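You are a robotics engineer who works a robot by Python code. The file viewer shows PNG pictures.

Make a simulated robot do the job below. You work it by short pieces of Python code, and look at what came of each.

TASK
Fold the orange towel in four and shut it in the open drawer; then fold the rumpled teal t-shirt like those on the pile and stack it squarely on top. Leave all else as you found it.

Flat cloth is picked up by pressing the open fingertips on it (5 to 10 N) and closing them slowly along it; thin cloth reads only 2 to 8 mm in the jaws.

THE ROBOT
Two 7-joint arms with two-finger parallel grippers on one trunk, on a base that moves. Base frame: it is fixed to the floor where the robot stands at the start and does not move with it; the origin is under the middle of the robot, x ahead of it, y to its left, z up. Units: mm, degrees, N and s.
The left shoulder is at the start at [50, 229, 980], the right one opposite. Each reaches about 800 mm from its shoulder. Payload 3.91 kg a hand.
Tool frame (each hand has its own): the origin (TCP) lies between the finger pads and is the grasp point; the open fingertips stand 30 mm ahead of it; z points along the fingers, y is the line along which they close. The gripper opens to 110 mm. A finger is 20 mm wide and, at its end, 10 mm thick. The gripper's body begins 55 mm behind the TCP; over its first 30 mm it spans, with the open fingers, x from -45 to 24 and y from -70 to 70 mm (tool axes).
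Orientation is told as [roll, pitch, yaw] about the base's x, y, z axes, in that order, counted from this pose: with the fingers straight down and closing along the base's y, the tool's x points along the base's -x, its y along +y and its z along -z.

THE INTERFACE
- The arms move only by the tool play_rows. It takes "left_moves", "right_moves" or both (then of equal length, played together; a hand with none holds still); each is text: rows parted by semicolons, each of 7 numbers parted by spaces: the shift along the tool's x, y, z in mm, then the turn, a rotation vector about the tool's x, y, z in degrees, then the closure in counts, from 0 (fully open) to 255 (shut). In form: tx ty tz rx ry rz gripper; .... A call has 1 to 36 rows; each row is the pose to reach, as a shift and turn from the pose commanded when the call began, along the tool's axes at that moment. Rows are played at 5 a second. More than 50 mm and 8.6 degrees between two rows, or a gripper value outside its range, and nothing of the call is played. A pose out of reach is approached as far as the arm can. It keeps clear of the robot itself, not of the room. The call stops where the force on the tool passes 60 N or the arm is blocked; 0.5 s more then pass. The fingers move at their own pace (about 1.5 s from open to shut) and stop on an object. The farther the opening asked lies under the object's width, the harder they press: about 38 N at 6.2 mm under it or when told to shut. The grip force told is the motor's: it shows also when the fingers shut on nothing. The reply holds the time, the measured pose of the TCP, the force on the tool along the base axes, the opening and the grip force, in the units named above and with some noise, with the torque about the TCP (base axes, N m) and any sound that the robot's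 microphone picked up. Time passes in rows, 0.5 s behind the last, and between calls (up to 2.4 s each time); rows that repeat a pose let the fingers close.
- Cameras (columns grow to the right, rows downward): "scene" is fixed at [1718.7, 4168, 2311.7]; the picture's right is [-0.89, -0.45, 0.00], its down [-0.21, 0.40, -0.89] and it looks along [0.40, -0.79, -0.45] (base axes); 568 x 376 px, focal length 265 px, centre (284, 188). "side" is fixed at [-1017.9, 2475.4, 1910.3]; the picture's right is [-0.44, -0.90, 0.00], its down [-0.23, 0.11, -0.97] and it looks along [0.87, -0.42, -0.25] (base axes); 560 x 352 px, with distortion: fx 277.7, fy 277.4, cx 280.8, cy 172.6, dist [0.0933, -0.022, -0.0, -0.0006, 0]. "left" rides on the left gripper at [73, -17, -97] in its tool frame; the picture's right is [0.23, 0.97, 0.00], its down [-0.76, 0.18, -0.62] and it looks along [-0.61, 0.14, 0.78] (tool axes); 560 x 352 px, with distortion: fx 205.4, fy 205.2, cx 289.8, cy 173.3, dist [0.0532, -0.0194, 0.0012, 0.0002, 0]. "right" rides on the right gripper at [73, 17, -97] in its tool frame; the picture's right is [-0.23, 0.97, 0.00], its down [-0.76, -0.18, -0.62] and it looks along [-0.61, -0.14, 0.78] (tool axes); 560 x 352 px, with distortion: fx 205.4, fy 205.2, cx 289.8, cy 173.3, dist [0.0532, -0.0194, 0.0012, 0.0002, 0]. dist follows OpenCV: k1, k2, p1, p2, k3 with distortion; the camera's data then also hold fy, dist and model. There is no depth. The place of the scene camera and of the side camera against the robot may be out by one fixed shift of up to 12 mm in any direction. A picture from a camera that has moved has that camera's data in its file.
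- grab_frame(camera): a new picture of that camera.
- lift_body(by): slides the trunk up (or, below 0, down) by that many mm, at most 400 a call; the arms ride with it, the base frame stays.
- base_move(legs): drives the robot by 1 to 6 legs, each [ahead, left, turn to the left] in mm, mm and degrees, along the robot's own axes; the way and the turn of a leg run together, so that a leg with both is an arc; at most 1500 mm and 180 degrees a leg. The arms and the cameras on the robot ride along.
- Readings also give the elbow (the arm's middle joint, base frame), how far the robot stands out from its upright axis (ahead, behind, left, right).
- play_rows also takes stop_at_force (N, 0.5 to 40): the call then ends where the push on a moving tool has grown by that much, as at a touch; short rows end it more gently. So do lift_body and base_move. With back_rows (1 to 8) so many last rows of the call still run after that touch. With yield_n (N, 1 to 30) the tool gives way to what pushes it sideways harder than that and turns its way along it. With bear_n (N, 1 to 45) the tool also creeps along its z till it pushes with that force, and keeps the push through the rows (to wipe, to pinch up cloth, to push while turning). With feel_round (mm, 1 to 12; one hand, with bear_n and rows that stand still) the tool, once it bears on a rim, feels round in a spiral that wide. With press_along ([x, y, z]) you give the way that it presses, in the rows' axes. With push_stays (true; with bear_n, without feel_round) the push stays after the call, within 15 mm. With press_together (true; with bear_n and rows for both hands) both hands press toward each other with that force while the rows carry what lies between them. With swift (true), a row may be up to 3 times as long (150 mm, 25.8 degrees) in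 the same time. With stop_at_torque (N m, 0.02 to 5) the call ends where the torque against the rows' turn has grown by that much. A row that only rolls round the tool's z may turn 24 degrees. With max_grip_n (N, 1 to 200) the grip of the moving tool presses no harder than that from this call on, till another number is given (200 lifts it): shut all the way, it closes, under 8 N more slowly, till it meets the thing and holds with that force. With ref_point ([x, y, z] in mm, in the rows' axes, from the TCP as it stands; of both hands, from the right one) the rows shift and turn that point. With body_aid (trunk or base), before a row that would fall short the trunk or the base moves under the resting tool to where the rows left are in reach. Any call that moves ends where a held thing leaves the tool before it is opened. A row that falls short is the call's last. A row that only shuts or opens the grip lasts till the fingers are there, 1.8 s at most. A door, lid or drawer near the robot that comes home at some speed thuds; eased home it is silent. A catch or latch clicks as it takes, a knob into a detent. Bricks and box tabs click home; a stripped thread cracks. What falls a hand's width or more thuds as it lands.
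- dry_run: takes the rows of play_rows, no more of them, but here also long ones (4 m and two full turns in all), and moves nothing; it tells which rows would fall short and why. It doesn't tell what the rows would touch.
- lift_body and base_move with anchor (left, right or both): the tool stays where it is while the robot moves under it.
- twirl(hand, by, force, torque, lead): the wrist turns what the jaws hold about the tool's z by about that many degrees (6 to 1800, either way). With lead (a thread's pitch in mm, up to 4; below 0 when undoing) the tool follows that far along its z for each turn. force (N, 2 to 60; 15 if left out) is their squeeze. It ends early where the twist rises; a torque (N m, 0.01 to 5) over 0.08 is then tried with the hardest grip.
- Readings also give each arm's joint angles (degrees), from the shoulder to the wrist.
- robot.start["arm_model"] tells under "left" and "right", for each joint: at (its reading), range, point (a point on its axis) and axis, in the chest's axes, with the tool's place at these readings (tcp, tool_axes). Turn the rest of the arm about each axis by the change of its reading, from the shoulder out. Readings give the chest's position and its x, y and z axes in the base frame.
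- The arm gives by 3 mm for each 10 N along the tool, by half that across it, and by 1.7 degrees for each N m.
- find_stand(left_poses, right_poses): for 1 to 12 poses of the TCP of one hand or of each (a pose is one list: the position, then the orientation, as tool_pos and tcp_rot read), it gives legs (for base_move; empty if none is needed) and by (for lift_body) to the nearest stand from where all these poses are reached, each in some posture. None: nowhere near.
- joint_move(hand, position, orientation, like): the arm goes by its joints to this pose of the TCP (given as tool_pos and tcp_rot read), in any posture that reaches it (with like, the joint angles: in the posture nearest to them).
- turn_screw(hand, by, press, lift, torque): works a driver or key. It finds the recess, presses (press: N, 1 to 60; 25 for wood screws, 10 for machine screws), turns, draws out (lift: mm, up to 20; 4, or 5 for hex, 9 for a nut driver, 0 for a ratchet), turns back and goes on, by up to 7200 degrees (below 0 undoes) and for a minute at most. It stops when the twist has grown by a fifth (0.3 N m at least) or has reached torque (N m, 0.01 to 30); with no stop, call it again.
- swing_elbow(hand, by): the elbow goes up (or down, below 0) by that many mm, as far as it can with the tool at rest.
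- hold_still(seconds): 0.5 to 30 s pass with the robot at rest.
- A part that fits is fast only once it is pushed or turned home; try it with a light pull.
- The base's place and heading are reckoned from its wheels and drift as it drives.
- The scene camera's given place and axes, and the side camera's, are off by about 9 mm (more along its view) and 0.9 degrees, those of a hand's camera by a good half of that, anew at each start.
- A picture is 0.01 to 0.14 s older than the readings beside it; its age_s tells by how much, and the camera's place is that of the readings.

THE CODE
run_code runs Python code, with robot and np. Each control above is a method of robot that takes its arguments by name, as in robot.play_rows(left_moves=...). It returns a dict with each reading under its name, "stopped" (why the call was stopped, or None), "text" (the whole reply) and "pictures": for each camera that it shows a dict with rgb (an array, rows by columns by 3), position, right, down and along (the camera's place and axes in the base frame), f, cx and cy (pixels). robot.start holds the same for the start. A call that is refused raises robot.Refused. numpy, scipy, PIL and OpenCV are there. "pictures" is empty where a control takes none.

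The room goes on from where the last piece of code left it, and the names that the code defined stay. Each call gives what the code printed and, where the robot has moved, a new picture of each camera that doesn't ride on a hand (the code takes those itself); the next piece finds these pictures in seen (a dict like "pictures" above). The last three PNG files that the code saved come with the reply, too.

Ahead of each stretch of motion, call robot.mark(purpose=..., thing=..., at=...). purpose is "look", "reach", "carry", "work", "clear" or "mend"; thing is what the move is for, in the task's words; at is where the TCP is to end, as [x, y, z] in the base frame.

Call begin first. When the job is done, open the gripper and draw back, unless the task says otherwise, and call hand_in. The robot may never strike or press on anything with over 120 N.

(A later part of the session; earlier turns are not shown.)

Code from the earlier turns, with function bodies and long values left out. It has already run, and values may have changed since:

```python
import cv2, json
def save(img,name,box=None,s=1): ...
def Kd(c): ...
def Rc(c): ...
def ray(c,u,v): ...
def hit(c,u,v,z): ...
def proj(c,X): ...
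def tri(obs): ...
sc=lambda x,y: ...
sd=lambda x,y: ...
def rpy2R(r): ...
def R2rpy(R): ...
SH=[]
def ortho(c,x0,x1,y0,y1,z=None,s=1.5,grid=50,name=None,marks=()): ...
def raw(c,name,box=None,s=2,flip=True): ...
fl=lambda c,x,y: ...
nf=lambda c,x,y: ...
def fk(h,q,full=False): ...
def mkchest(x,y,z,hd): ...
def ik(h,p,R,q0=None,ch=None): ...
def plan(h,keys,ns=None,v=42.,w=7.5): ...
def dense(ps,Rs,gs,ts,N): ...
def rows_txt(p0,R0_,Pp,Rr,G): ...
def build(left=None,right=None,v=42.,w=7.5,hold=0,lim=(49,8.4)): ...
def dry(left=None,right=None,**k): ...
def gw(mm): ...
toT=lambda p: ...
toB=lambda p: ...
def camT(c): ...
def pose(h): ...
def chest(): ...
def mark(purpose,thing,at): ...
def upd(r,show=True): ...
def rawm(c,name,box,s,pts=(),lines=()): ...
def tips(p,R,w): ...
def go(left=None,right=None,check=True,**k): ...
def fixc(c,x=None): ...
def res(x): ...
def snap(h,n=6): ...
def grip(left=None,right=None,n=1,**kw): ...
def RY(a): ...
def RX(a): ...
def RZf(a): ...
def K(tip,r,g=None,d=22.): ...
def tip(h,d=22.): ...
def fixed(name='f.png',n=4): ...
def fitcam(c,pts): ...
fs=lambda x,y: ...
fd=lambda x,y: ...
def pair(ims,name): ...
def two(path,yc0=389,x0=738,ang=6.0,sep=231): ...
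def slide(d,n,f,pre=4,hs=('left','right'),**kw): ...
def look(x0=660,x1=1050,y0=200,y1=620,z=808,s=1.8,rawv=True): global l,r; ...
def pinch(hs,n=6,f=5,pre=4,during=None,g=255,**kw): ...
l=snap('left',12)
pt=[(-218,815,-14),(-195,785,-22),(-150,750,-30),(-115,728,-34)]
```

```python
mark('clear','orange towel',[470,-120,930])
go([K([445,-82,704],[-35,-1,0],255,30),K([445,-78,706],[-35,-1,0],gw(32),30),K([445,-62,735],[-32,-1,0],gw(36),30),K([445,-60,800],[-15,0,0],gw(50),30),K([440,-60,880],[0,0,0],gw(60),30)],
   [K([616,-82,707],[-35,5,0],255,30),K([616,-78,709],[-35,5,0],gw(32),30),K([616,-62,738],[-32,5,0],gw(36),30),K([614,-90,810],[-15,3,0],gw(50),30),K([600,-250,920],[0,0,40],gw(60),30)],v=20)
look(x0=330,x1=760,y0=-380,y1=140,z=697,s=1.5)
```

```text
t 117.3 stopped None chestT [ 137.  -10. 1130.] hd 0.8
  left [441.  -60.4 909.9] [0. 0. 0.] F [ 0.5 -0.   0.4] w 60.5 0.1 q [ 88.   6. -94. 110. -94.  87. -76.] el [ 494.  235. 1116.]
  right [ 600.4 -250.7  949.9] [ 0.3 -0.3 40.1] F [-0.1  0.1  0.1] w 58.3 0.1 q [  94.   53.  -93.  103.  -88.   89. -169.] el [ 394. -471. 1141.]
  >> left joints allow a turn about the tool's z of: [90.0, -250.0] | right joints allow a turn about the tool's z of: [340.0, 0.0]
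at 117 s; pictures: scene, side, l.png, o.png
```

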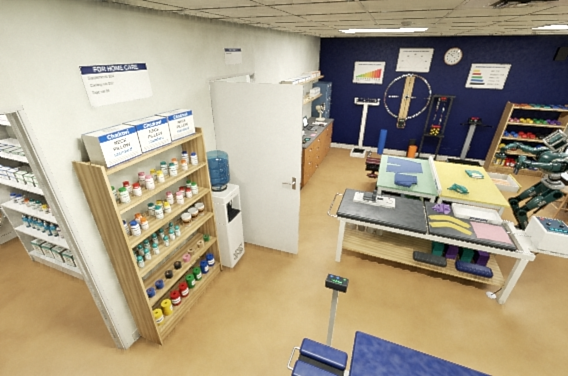

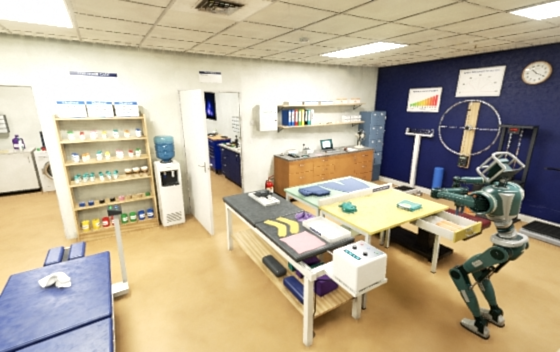

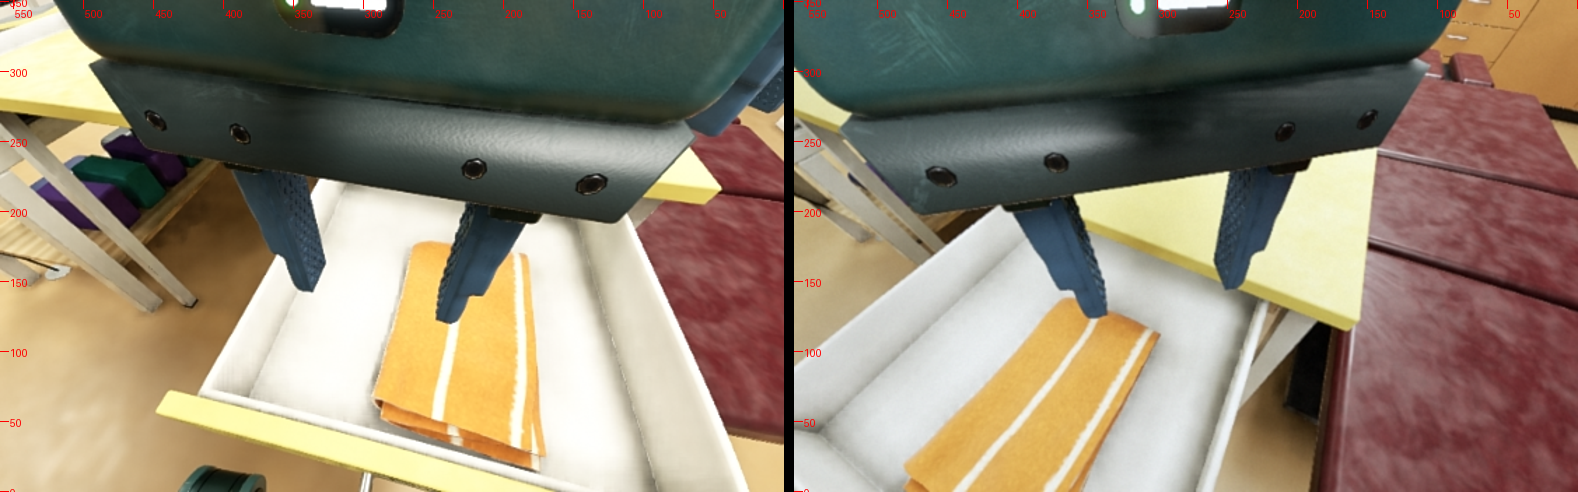

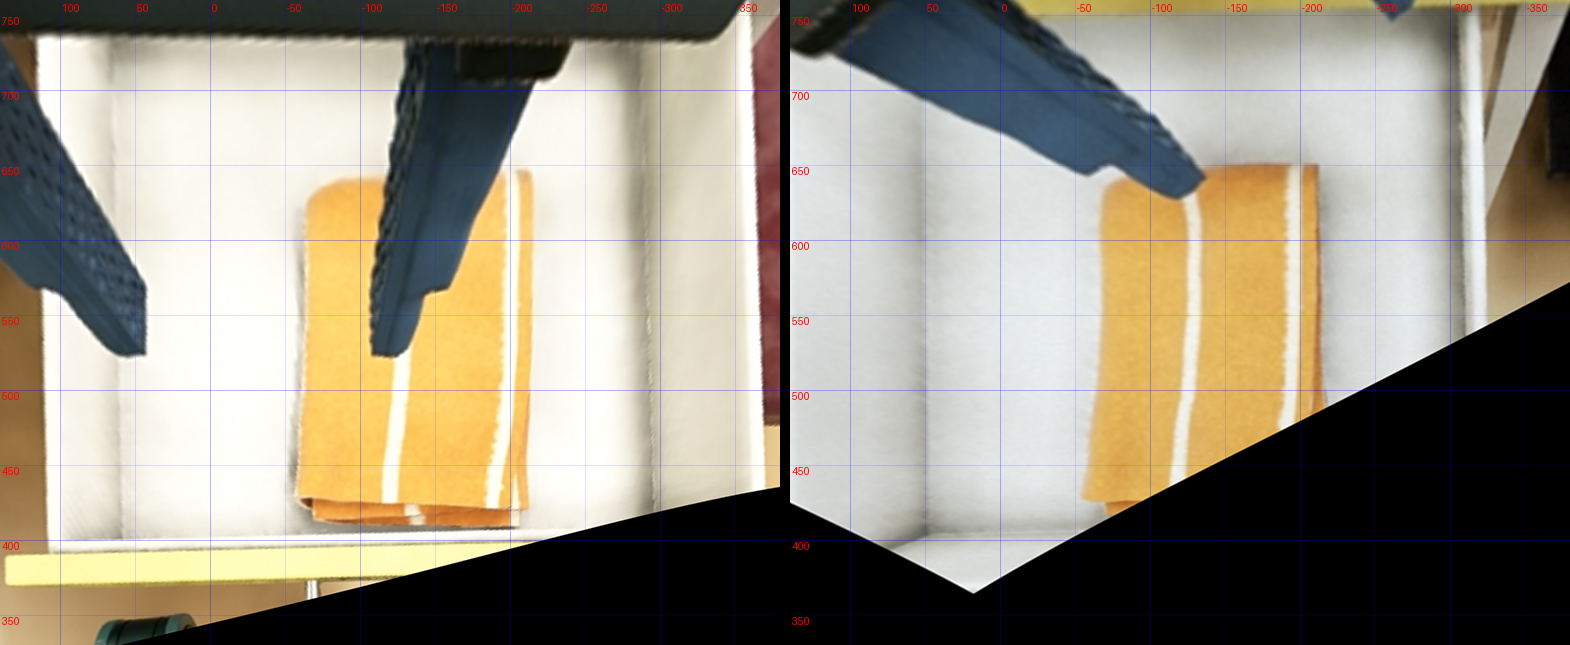

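```python
raw(l,'t.png',(150,0,320,190),5)
lh=SH[-6];print(lh['name'],lh['pose'][0])
for z in (715,725,735): print(z,hit(lh,560-152/1.4,352-408/1.4,z).round(),hit(lh,560-287/1.4,352-445/1.4,z).round(),hit(lh,560-190/1.4,352-478/1.4,z).round())
mark('reach','drawer',[312,-120,738])
go([K([335,-105,850],[0,0,0],160,30),K([312,-120,770],[0,0,0],255,30),K([312,-120,706],[0,0,0],255,30)],[K([560,-280,960],[0,0,25],gw(60),30),K([520,-300,985],[0,0,10],gw(60),30),K([500,-305,990],[0,0,5],gw(60),30)],v=32)
l=snap('left');raw(l,'l.png')
```

```text
left [ 437.8317241  -220.08032936  885.7       ]
715 [372. -73. 715.] [ 375. -181.  715.] [ 342. -126.  715.]
725 [372. -79. 725.] [ 374. -183.  725.] [ 343. -130.  725.]
735 [372. -85. 735.] [ 374. -185.  735.] [ 344. -134.  735.]
Traceback (most recent call last):
  File "code49", line 6, in <module>
    go([K([335,-105,850],[0,0,0],160,30),K([312,-120,770],[0,0,0],255,30),K([312,-120,706],[0,0,0],255,30)],[K([560,-280,960],[0,0,25],gw(60),30),K([520,-300,985],[0,0,10],gw(60),30),K([500,-305,990],[0,0,5],gw(60),30)],v=32)
    ~~^^^^^^^^^^^^^^^^^^^^^^^^^^^^^^^^^^^^^^^^^^^^^^^^^^^^^^^^^^^^^^^^^^^^^^^^^^^^^^^^^^^^^^^^^^^^^^^^^^^^^^^^^^^^^^^^^^^^^^^^^^^^^^^^^^^^^^^^^^^^^^^^^^^^^^^^^^^^^^^^^^^^^^^^^^^^^^^^^^^^^^^^^^^^^^^^^^^^^^^^^^^^^^^^^^^^^^^^^^^
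  File "code14", line 18, in go
    if 'fall short' in r['text'] and 'no row' not in r['text']: raise RuntimeError('dry: '+r['text'])
                                                                ^^^^^^^^^^^^^^^^^^^^^^^^^^^^^^^^^^^^^
RuntimeError: dry: left hand would fall short: row 3, 4, 5, 6, 7, 8, 9, 10 (row 3: the arm would meet the robot's body; short by 4.0 mm and 0.0 degrees; no clear posture reaches the last pose from here; it does with the base -71.0 mm ahead and 71.0 to the left; with body_aid the robot looks for a place from which the rows are in reach)
at 117 s; pictures: scene, side, t.png
```

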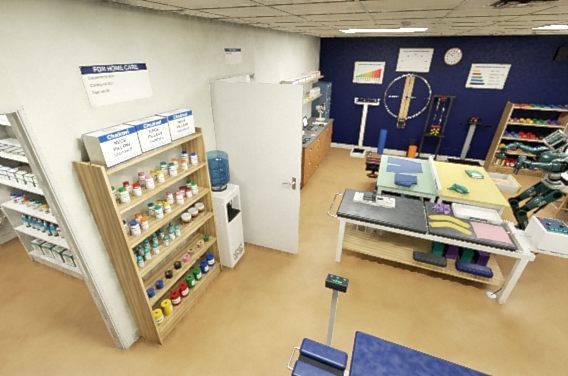

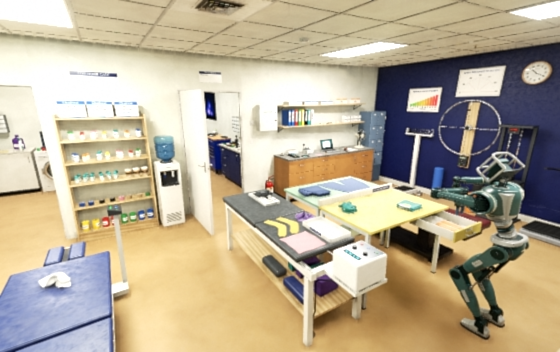

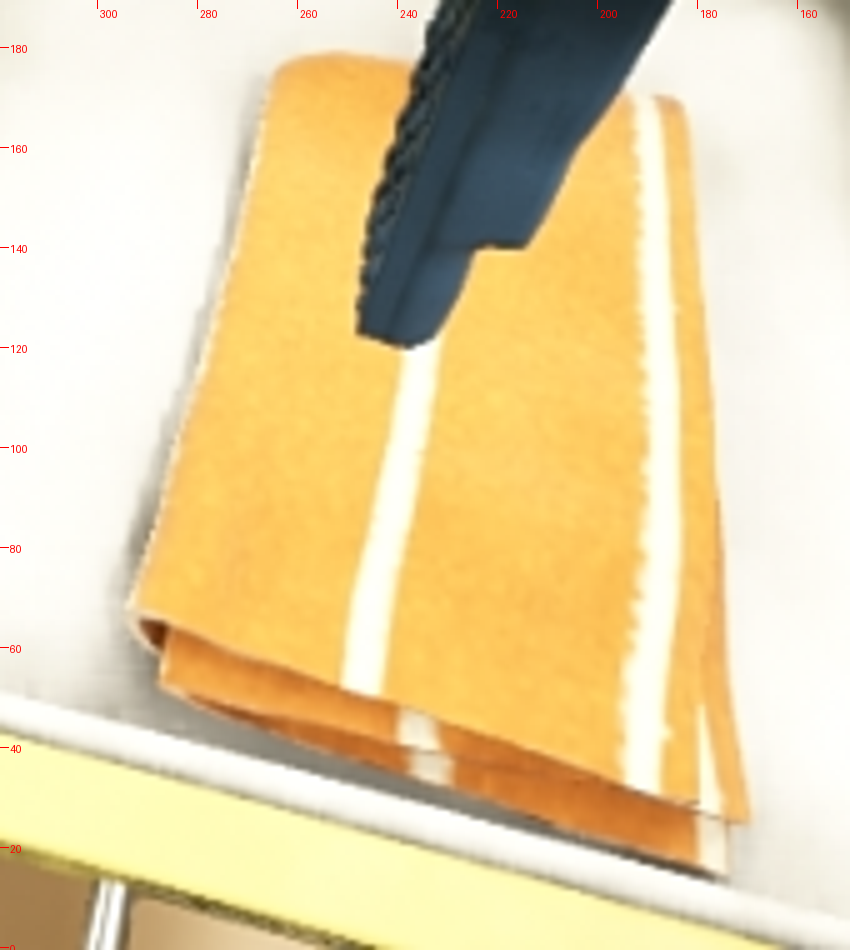

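```python
kl=[K([470,80,940],[0,0,0],gw(60),30),K([490,180,980],[0,0,0],gw(60),30),K([490,200,990],[0,0,0],gw(60),30)]
for yw in(0,30,60,88):
  for y in(-150,):
    kr=[K([380,-200,860],[0,0,yw*.7+12],160,30),K([316,y,790],[0,0,yw],255,30),K([314,y,706],[0,0,yw],255,30)]
    print(yw,y,end=' ');dry(kl,kr)
```

```text
0 -150 dry 12 right hand would fall short: row 6, 7, 8, 9, 10, 11, 12 (row 6: joint 4 at its end (1 is at the shoulder); short by 21.0 mm and 3.0 degrees; no clear posture reaches the last pose from here; it does with the base 0.0 mm ahead and 100.0 to the left; with body_aid the robot looks for a place from which the rows are in reach)
30 -150 dry 12 right hand would fall short: row 6, 7, 8, 9, 10, 11, 12 (row 6: joint 4 at its end (1 is at the shoulder); short by 21.0 mm and 1.0 degrees; no clear posture reaches the last pose from here; it does with the base 0.0 mm ahead and 100.0 to the left; it does with the tool turned by [24.0, 17.0, 0.0] degrees about the base axes; with body_aid the robot looks for a place from which the rows are in reach)
60 -150 dry 12 right hand would fall short: row 6, 7, 8, 9, 10, 11, 12 (row 6: joint 4 at its end (1 is at the shoulder); short by 21.0 mm and 1.0 degrees; no clear posture reaches the last pose from here; it does with the base 0.0 mm ahead and 100.0 to the left; it does with the tool turned by [12.0, 27.0, 0.0] degrees about the base axes; with body_aid the robot looks for a place from which the rows are in reach)
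88 -150 dry 12 right hand would fall short: row 6, 7, 8, 9, 10, 11, 12 (row 6: joint 4 at its end (1 is at the shoulder); short by 21.0 mm and 3.0 degrees; no clear posture reaches the last pose from here; it does with the base 0.0 mm ahead and 100.0 to the left; it does with the tool turned by [-2.0, 30.0, 0.0] degrees about the base axes; with body_aid the robot looks for a place from which the rows are in reach)
at 117 s; pictures: scene, side
```

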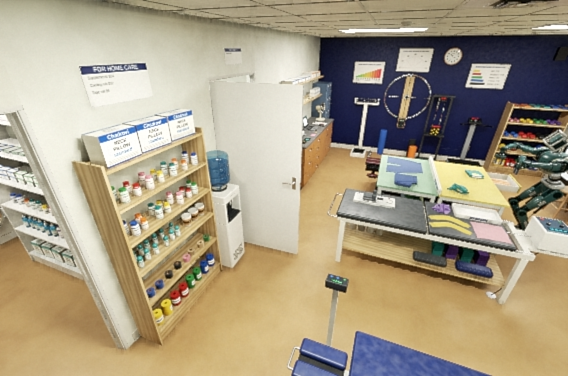

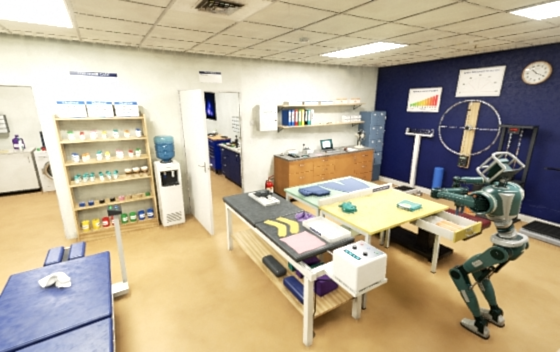

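```python
mark('reach','drawer',[314,-125,738])
upd(robot.base_move(legs=[[-100,60,0]]))
kl=[K([380,150,930],[0,0,0],gw(60),30),K([420,240,980],[0,0,0],gw(60),30),K([430,260,990],[0,0,0],gw(60),30)]
kr=[K([365,-150,860],[0,0,12],170,30),K([316,-127,795],[0,-3,0],255,30),K([314,-125,708],[0,-8,0],255,30)]
go(kl,kr,v=34)
r=snap('right');raw(r,'r.png')
```

```text
t 118.8 stopped None chestT [  37.   48. 1130.] hd 0.6
  left [340.3  -3.5 910.4] [0.1 0.1 0. ] F [-0.1  0.  -0.3] w 60.5 0.0 q [ 88.   6. -94. 110. -93.  87. -76.] el [ 395.  291. 1115.]
  right [ 500.6 -193.5  949.5] [ 0.2 -0.2 39.9] F [0.  0.1 0.1] w 58.3 0.0 q [  93.   53.  -93.  103.  -88.   89. -169.] el [ 295. -414. 1141.]
t 121.6 stopped None chestT [  37.   48. 1128.] hd 0.6
  left [ 429.7  260.1 1019.8] [-0.1  0.1  0. ] F [-0.1 -0.5 -0.2] w 60.5 0.0 q [  99.   53.  -84.  116.  -80.   99. -116.] el [ 281.  517. 1160.]
  right [ 309.4 -124.7  737.7] [ 0.2 -7.7 -0.1] F [-0.1  0.   0.2] w 0.0 28.9 q [  64.   51. -112.  132. -140.   73.  -86.] el [ 276. -408. 1029.]
  >> left joints allow a turn about the tool's z of: [50.0, -290.0] | right joints allow a turn about the tool's z of: [310.0, -110.0]
at 122 s; pictures: scene, side, r.png
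```

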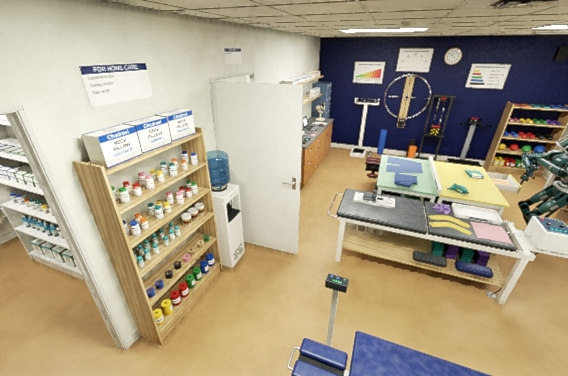

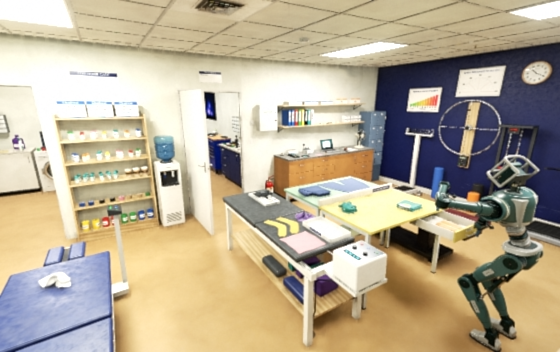

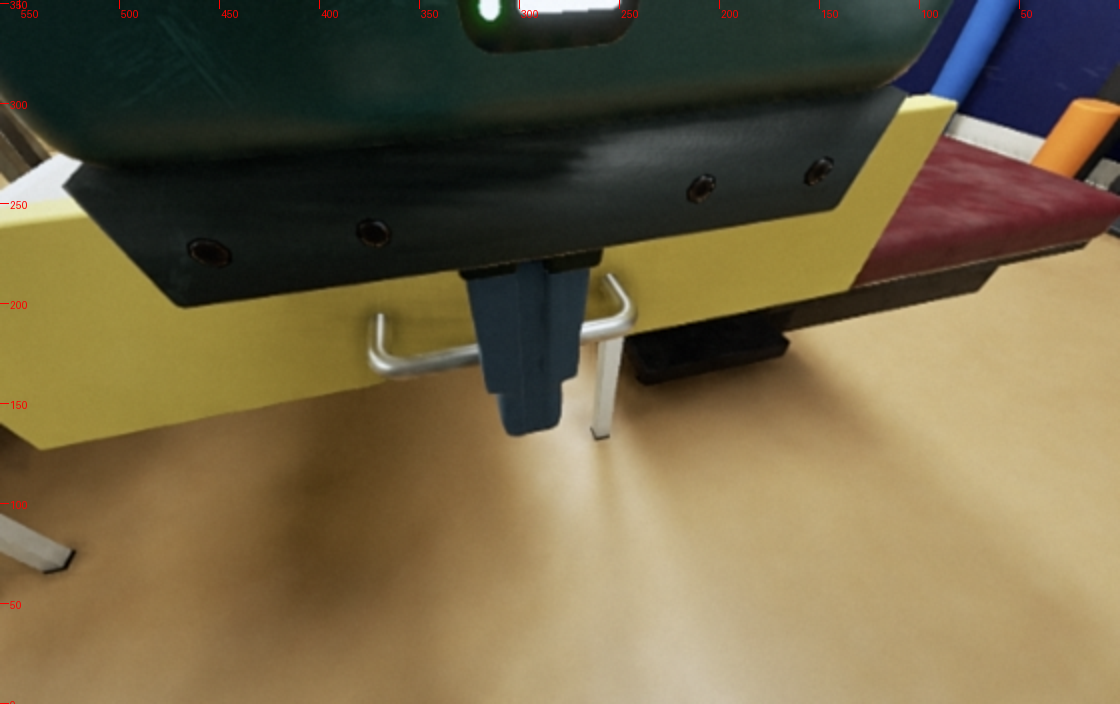

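```python
print(tri([fl(r,381,315),(lh,560-152/1.4,352-408/1.4)]),tri([fl(r,610,276),(lh,560-287/1.4,352-445/1.4)]))
mark('work','drawer',[650,-120,728])
go(right=[K([400,-124,704],[0,-14,0],255,30),K([520,-122,702],[0,-25,0],255,30),K([610,-120,700],[0,-30,0],255,30)],v=20)
r=snap('right');raw(r,'r.png')
```

```text
(array([372.4, -73.5, 715.4]), [np.float64(0.1), np.float64(0.1)]) (array([ 375.9, -178.6,  713. ]), [np.float64(2.3), np.float64(2.3)])
t 125.2 stopped None chestT [  37.   49. 1130.] hd 0.6
  left [ 429.9  260.1 1019.9] [-0.1  0.1  0. ] F [-0.1 -0.5  0.3] w 60.5 0.1 q [  98.   53.  -85.  116.  -80.   98. -116.] el [ 281.  517. 1162.]
  right [ 591.9 -119.7  725.6] [ -0.3 -29.5   0.3] F [-8.4 -0.1 -1.4] w 0.0 29.2 q [  69.   34. -104.   85. -139.   52. -105.] el [ 340. -333. 1030.]
  >> right joints allow a turn about the tool's z of: [310.0, -100.0]
at 125 s; pictures: scene, side, r.png
```

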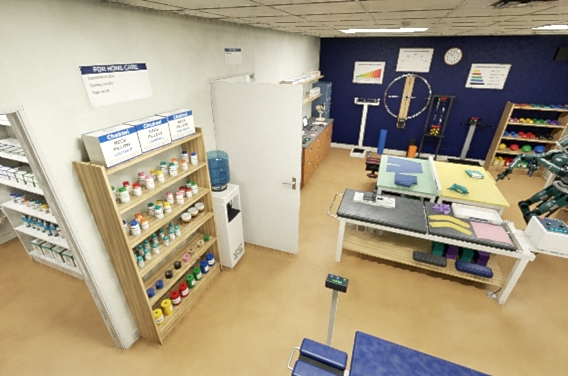

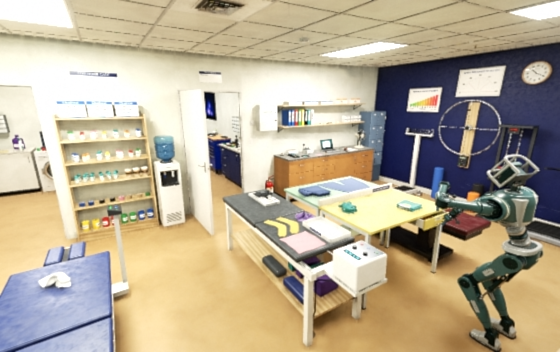

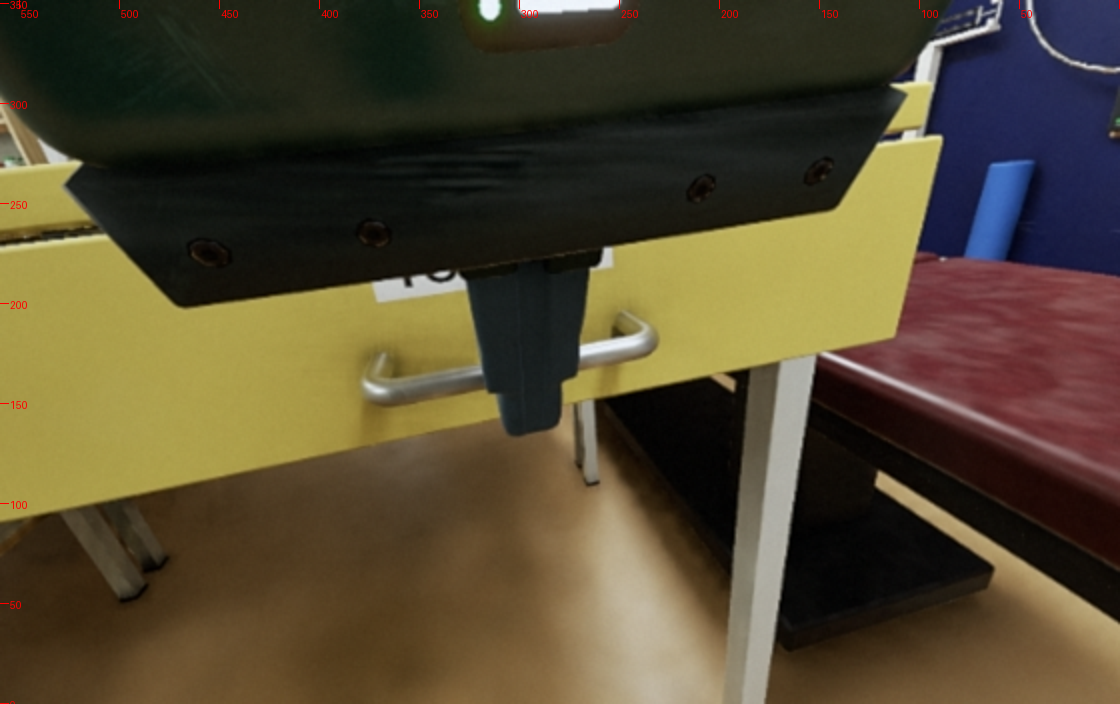

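```python
mark('work','drawer',[670,-119,724])
go(right=[K([715,-118,697],[0,-33,0],255,30)],v=8,stop_at_force=14)
r=snap('right');l=snap('left');pair([raw(l,None,s=1.4),raw(r,None,s=1.4)],'l.png')
```

```text
t 129.2 stopped stopped in row 12 (right hand): the force on the tool changed by as much as was asked; the commanded pose now lies on the row's line, as far along as the tool got chestT [  37.   49. 1130.] hd 0.6
  left [ 430.4  260.3 1019.9] [-0.1  0.1  0. ] F [ 0.1 -0.4  0.2] w 60.5 0.0 q [  98.   53.  -85.  116.  -80.   98. -116.] el [ 281.  517. 1162.]
  right [ 663.2 -118.3  721.7] [  0.  -31.5   0.2] F [-3.8 -0.1 -0.7] w 0.0 29.0 q [  69.   25. -103.   64. -131.   44. -116.] el [ 361. -289. 1023.]
  >> right joints allow a turn about the tool's z of: [320.0, -80.0] | heard: click | stopped in row 12 (right hand): the force on the tool changed by as much as was asked; the commanded pose now lies on the row's line, as far along as the tool got
at 129 s; pictures: scene, side, l.png
```

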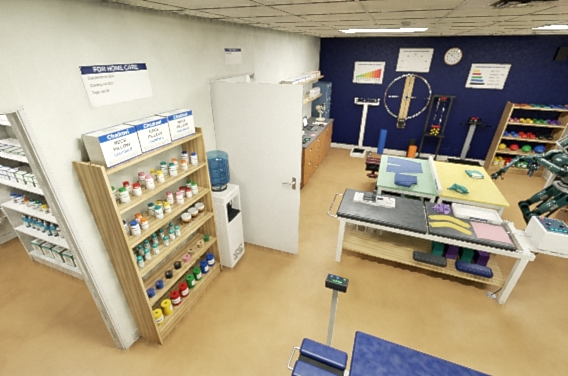

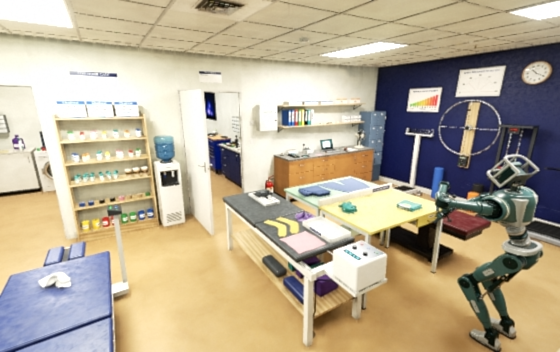

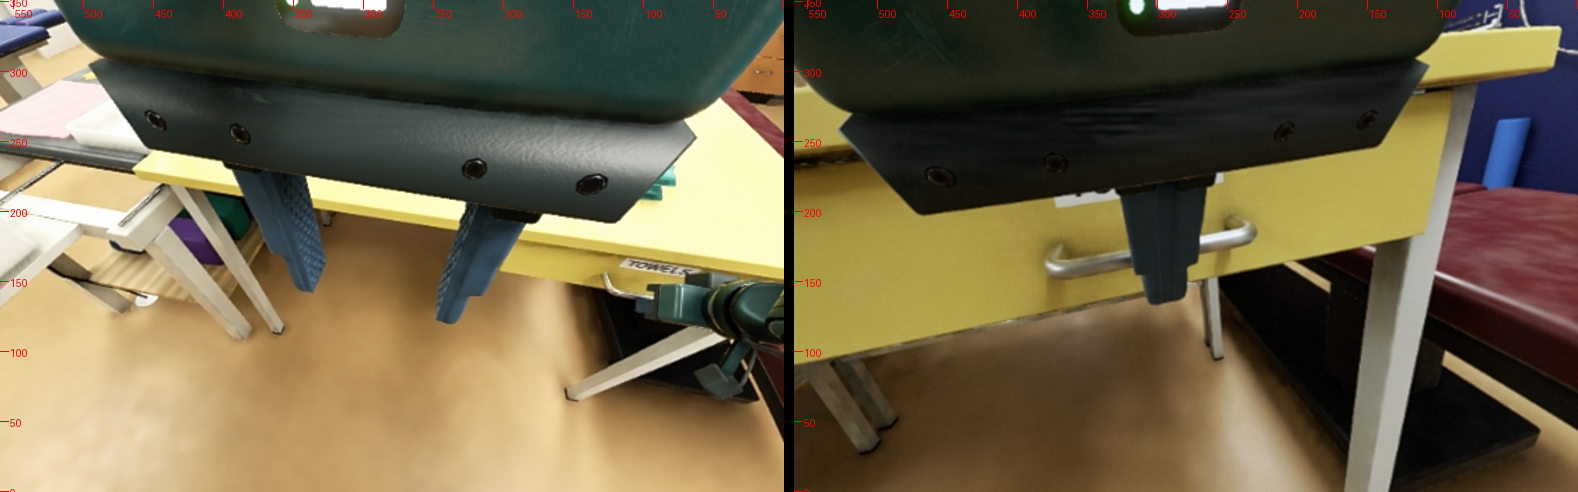

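```python
mark('clear','drawer',[470,-130,1080])
go([K([470,230,1050],[0,0,-5],gw(70),30),K([520,200,1060],[0,0,-10],gw(70),30)],[K([570,-120,760],[0,-25,0],200,30),K([480,-120,1040],[0,0,25],gw(70),30)],v=40)
mark('reach','teal t-shirt',[965,590,1090])
upd(robot.base_move(legs=[[200,330,-0.5],[245,55,0]]))
look(x0=950,x1=1350,y0=380,y1=780,z=820,s=1.9)
```

```text
t 132.3 stopped None chestT [  37.   49. 1131.] hd 0.6
  left [ 519.3  200.1 1089.7] [ -0.2  -0.2 -10.1] F [-0.3 -0.6  0.1] w 70.2 0.1 q [ 106.   33.  -86.   88.  -76.  103. -133.] el [ 342.  434. 1208.]
  right [ 479.  -119.4 1069.3] [-0.2 -0.3 25.1] F [0.  0.1 0. ] w 70.6 0.2 q [ 106.   42.  -87.  103.  -76.  100. -143.] el [ 325. -371. 1199.]
  >> left joints allow a turn about the tool's z of: [40.0, -330.0] | right joints allow a turn about the tool's z of: [330.0, -30.0]
t 137.4 stopped None chestT [ 478.  429. 1131.] hd 0.1
  left [ 962.2  574.3 1089.8] [ -0.1  -0.2 -10.8] F [0.3 0.5 0.1] w 70.2 0.1 q [ 106.   33.  -86.   88.  -76.  103. -134.] el [ 788.  810. 1208.]
  right [ 917.4  255.2 1069.3] [-0.2 -0.3 24.3] F [ 0.1 -0.   0.2] w 70.6 0.1 q [ 106.   42.  -87.  102.  -76.  100. -143.] el [ 760.    6. 1199.]
at 137 s; pictures: scene, side, l.png, o.png
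```

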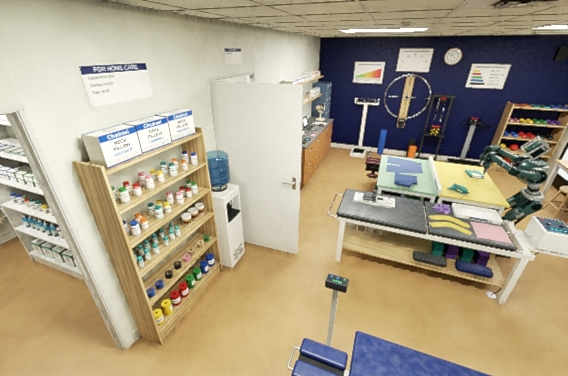

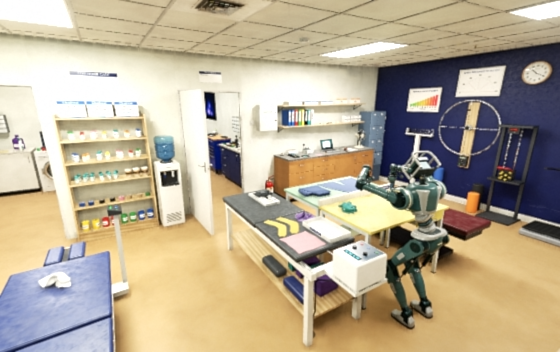

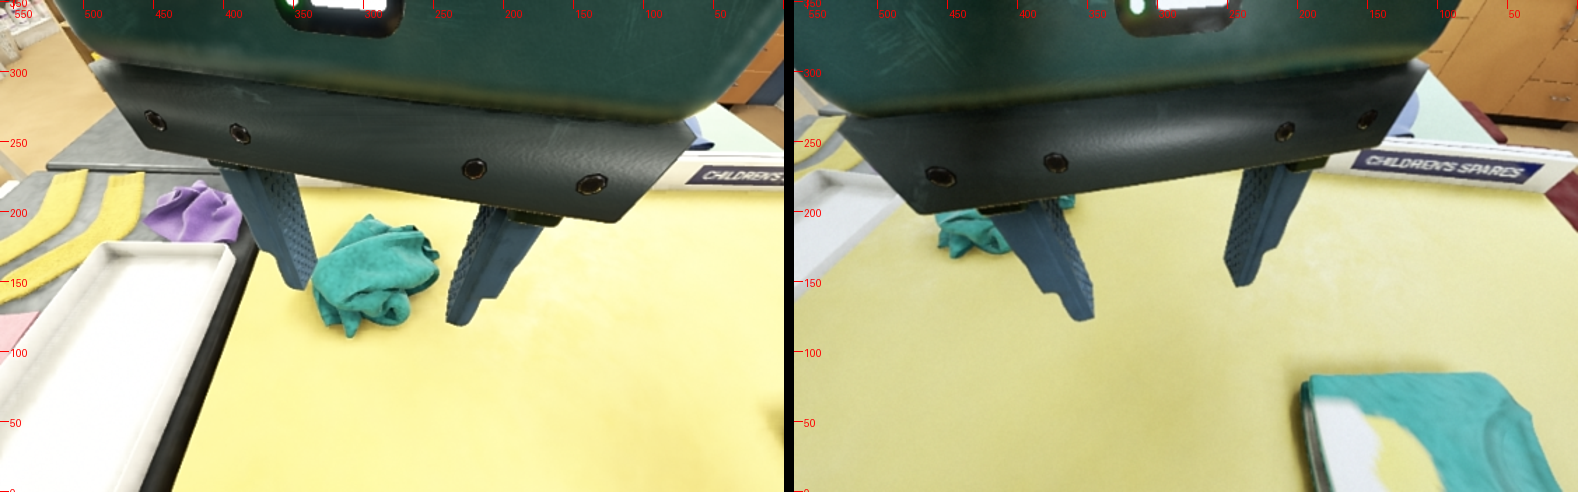

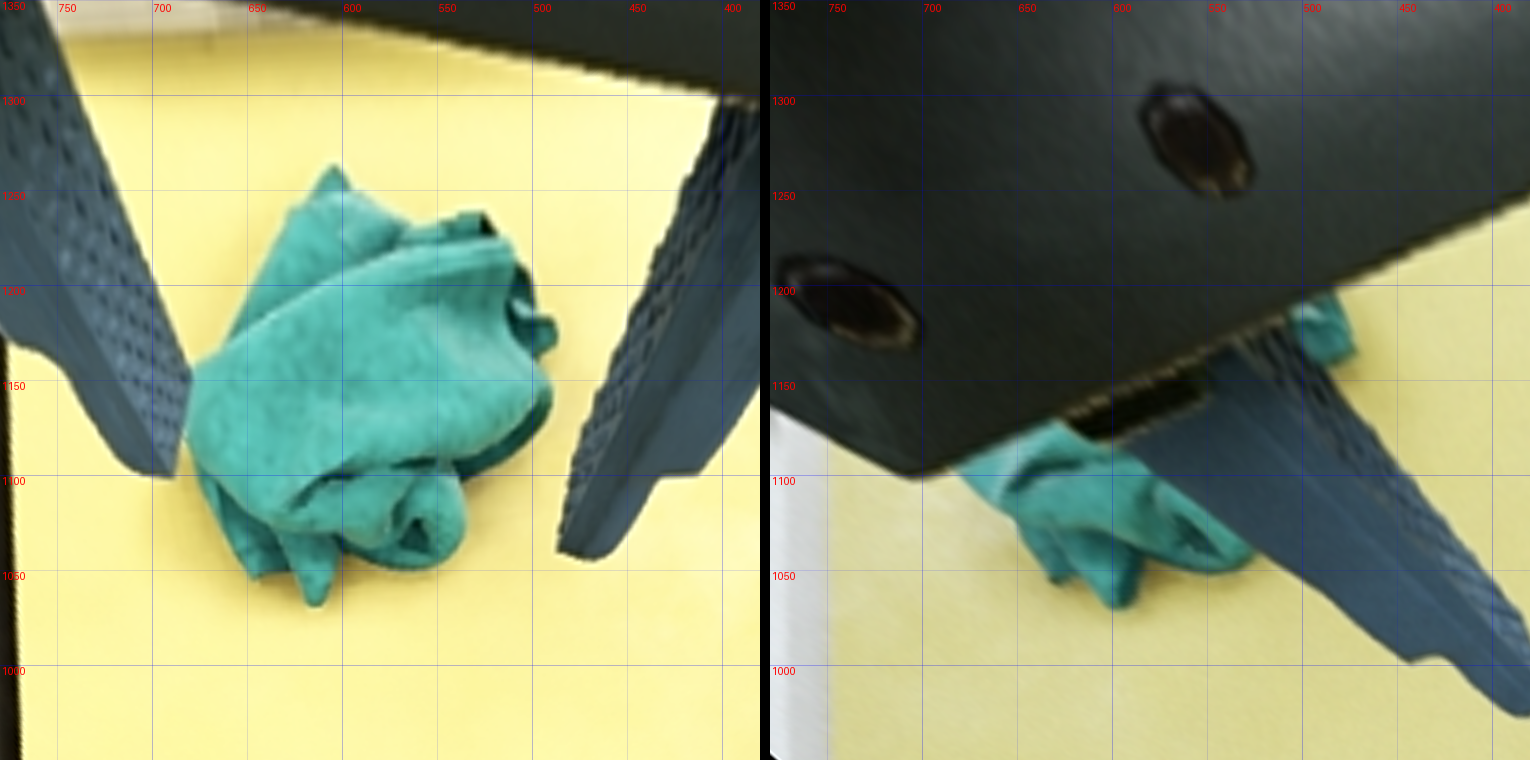

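```python
la=l
mark('reach','teal t-shirt',[1095,580,960])
go([K([1100,580,935],[0,0,-5],gw(100),30)],[K([960,330,960],[0,-10,45],gw(70),30)],v=36)
l=snap('left',12);r=snap('right',12);raw(l,'l.png',(160,0,420,230),5);raw(r,'r.png',(140,60,460,260),4)
```

```text
t 139.4 stopped None chestT [ 478.  429. 1131.] hd 0.1
  left [1099.5  579.7  965.4] [ 0.2  0.  -5. ] F [ 0.2 -0.1 -0.2] w 98.6 0.0 q [  93.   15.  -92.   46.  -87.   91. -154.] el [ 832.  717. 1147.]
  right [956.8 326.7 989.5] [ 0.2 -9.9 45. ] F [0.  0.1 0.4] w 70.6 0.0 q [  95.   35.  -88.  100.  -88.   84. -159.] el [ 792.   39. 1156.]
  >> left joints allow a turn about the tool's z of: [10.0, -320.0] | right joints allow a turn about the tool's z of: [330.0, -10.0]
at 139 s; pictures: scene, side, l.png, r.png
```

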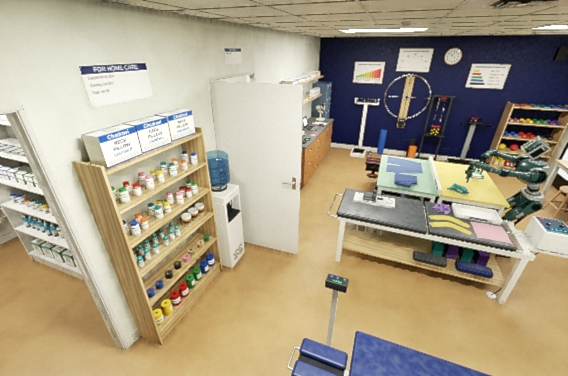

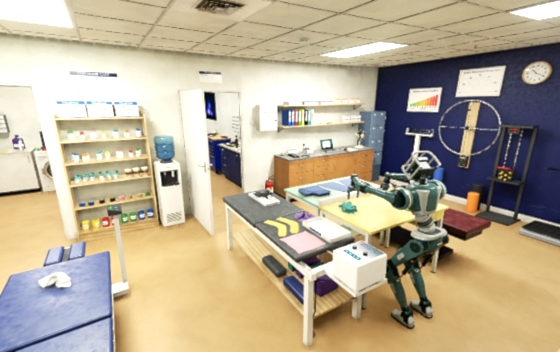

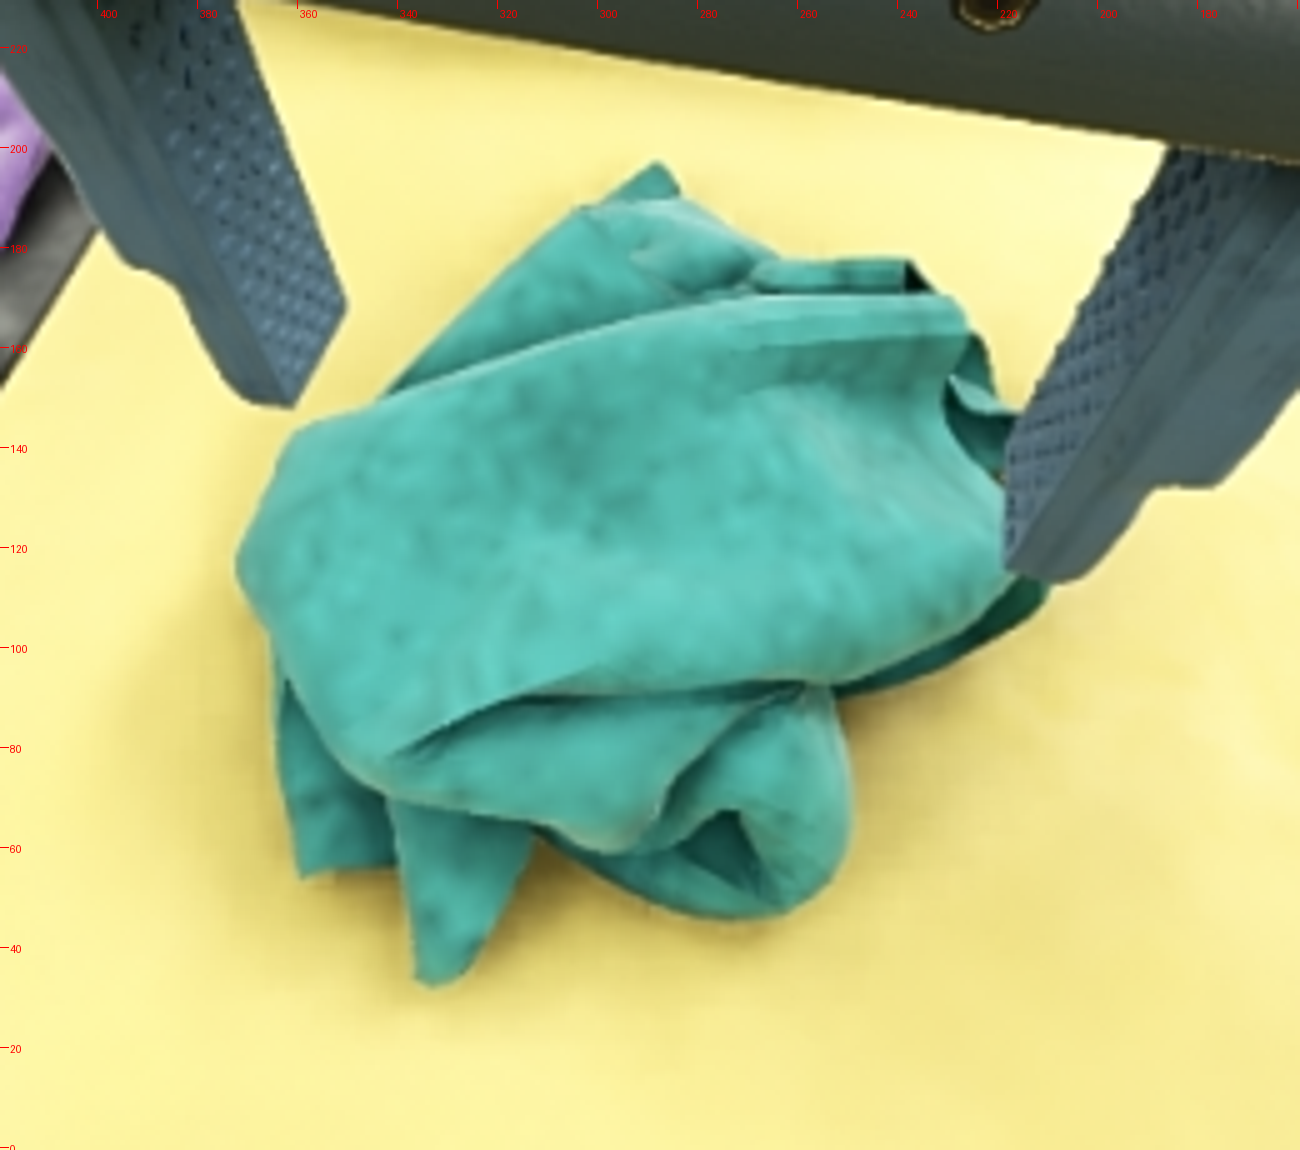

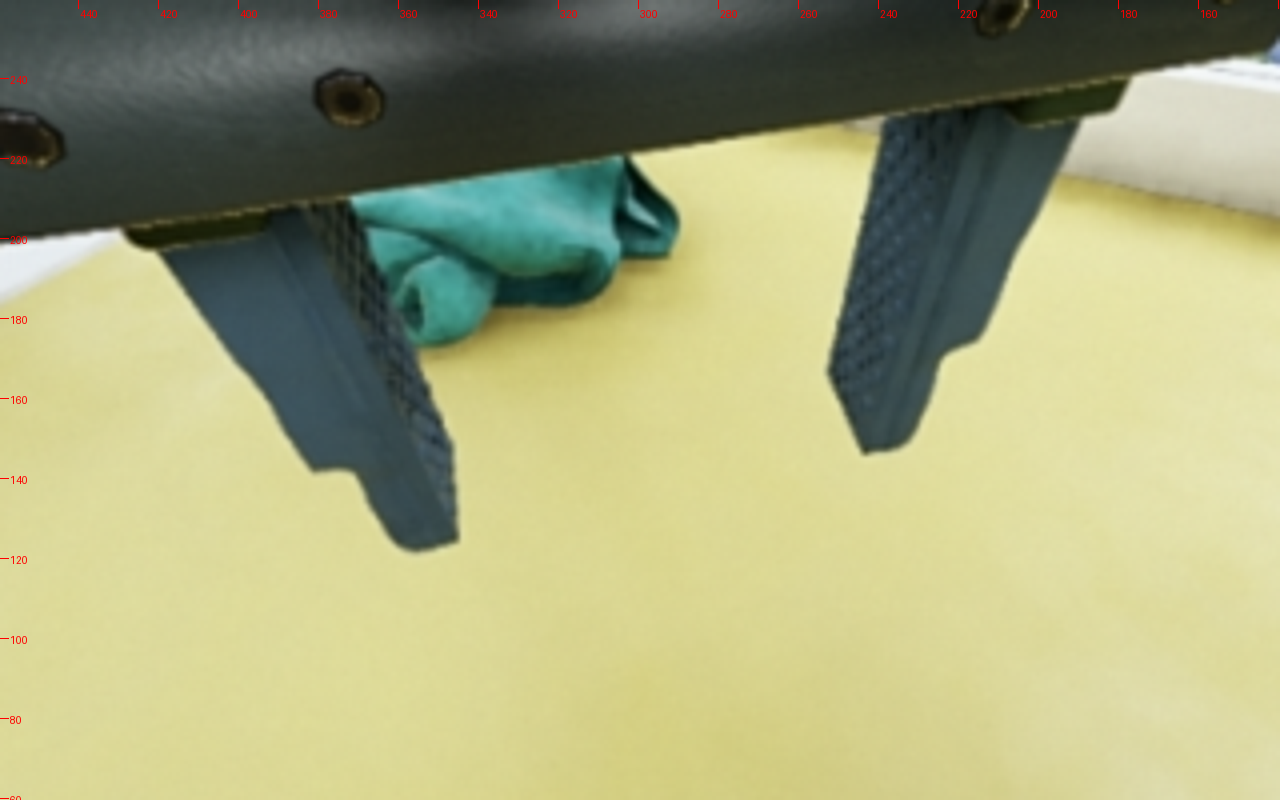

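```python
def enh(c,box,s,name=None):
    d=dict(c);g=c['rgb'][:,:,1].astype(np.float32);b=cv2.GaussianBlur(g,(0,0),5)
    e=np.clip(128+(g-b)*5+(b-150)*.5,0,255).astype(np.uint8);d['rgb']=np.dstack([e]*3);return raw(d,name,box,s)
l=snap('left',24)
pair([raw(l,None,(290,25,380,110),8),enh(l,(290,25,380,110),8)],'l.png');enh(l,(200,25,380,205),6,'r.png')
print(tri([(l,333,33),(la,560-349/1.4,352-337/1.4)]),tri([(l,359,54.5),(la,560-325/1.4,352-324/1.4)]),tri([(l,288,197),(la,560-369/1.4,352-213/1.4)]),tri([(l,238,177),(la,560-413/1.4,352-226/1.4)]))
```

```text
(array([1040.7,  617.7,  801.6]), [np.float64(1.0), np.float64(1.0)]) (array([1055.2,  651.5,  805.9]), [np.float64(2.4), np.float64(2.4)]) (array([1321.5,  612.3,  766.9]), [np.float64(1.2), np.float64(1.2)]) (array([1179.7,  534.6,  882.7]), [np.float64(1.0), np.float64(1.0)])
at 139 s; pictures: l.png, r.png
```

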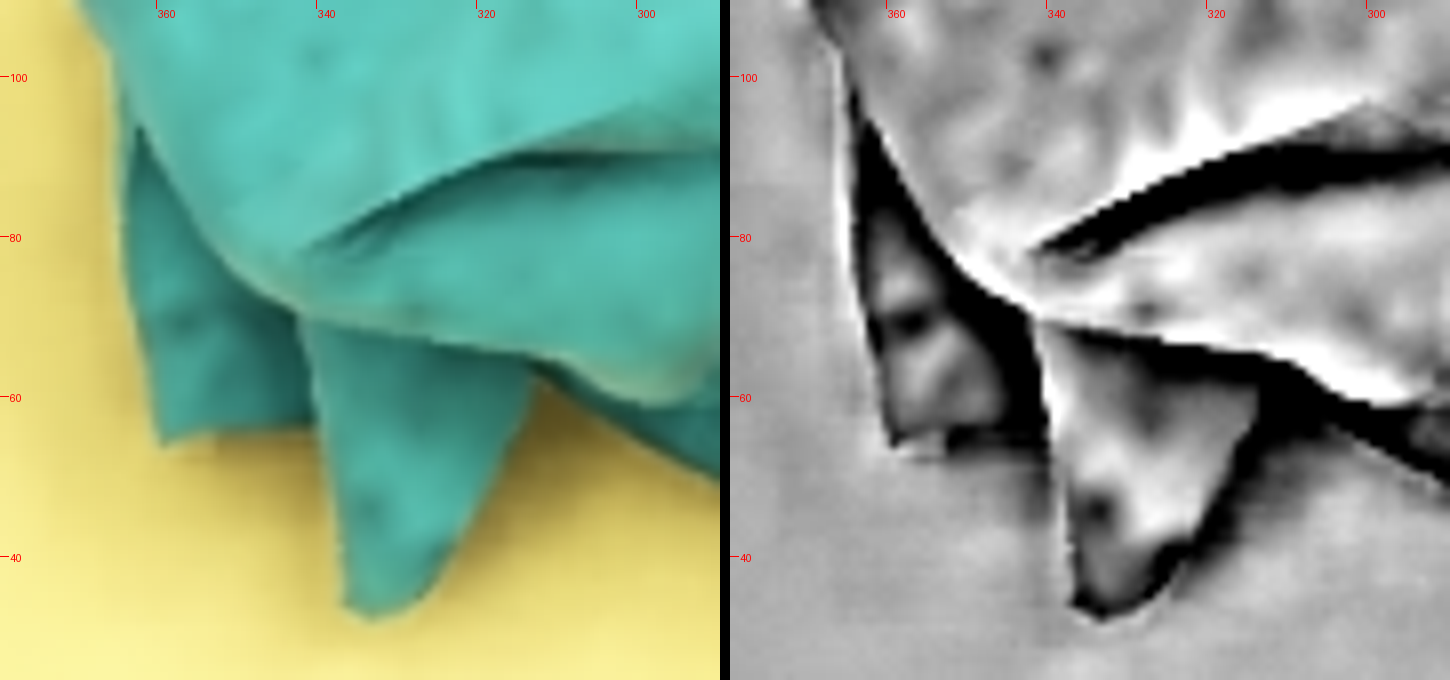

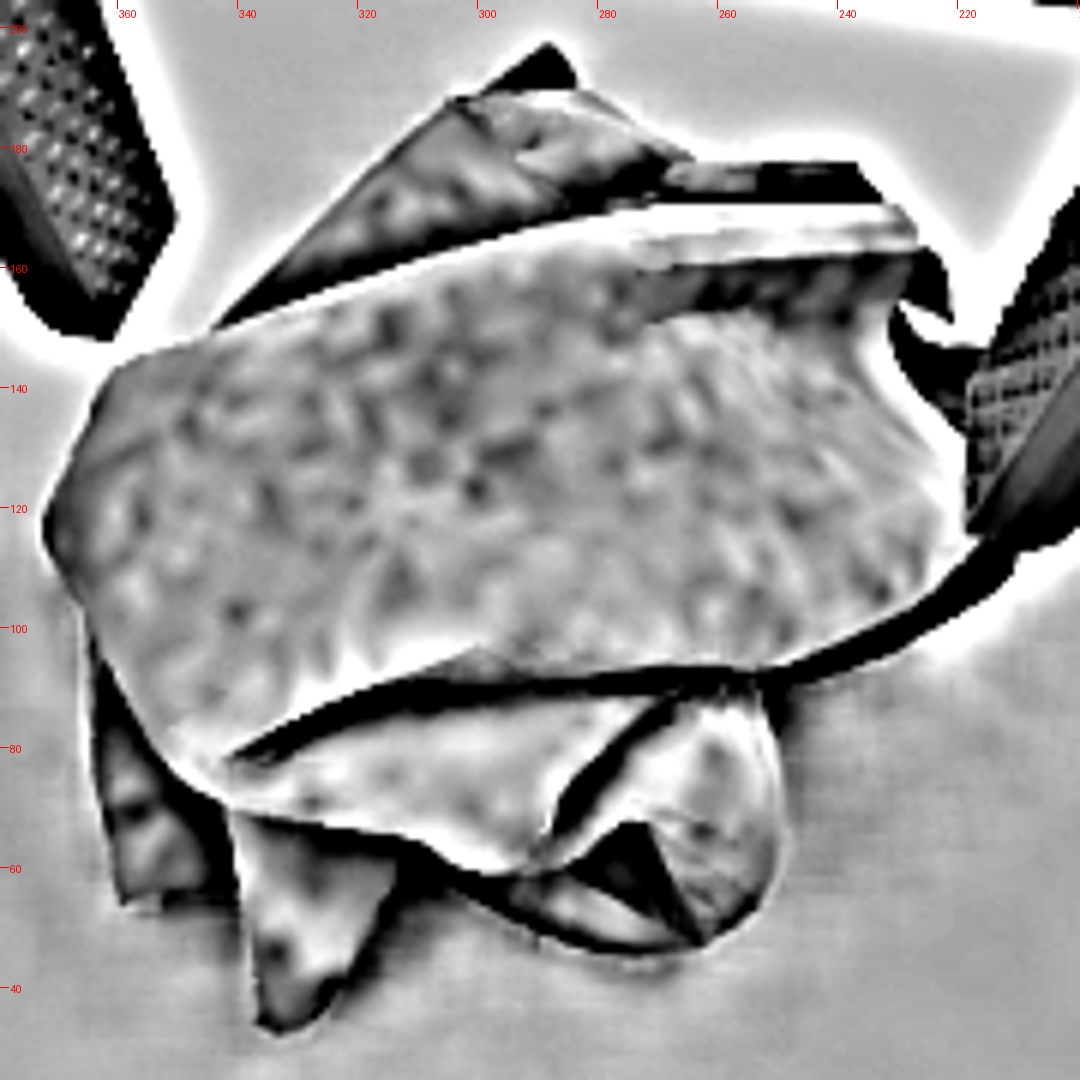

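```python
mark('reach','teal t-shirt',[1053,615,832])
go([K([1056,612,880],[0,0,0],gw(40),30),K([1053,615,830],[0,0,0],gw(32),30)],v=28)
l=snap('left');rawm(l,'l.png',(190,40,390,220),5,lines=tips(np.array([1053,615,830.]),l['pose'][1],l['w']))
```

```text
t 141.3 stopped None chestT [ 478.  429. 1131.] hd 0.1
  left [1053.5  614.5  859. ] [-0.3  0.1  0.2] F [ 0.5  0.1 -0.1] w 31.0 0.1 q [  84.   28.  -95.   66.  -92.   80. -141.] el [ 810.  784. 1098.]
  right [956.7 326.5 989.7] [ 0.2 -9.9 45. ] F [-0.2  0.   0.3] w 70.6 0.0 q [  95.   35.  -88.  100.  -88.   84. -159.] el [ 792.   39. 1156.]
  >> left joints allow a turn about the tool's z of: [30.0, -310.0]
at 141 s; pictures: scene, side, l.png
```

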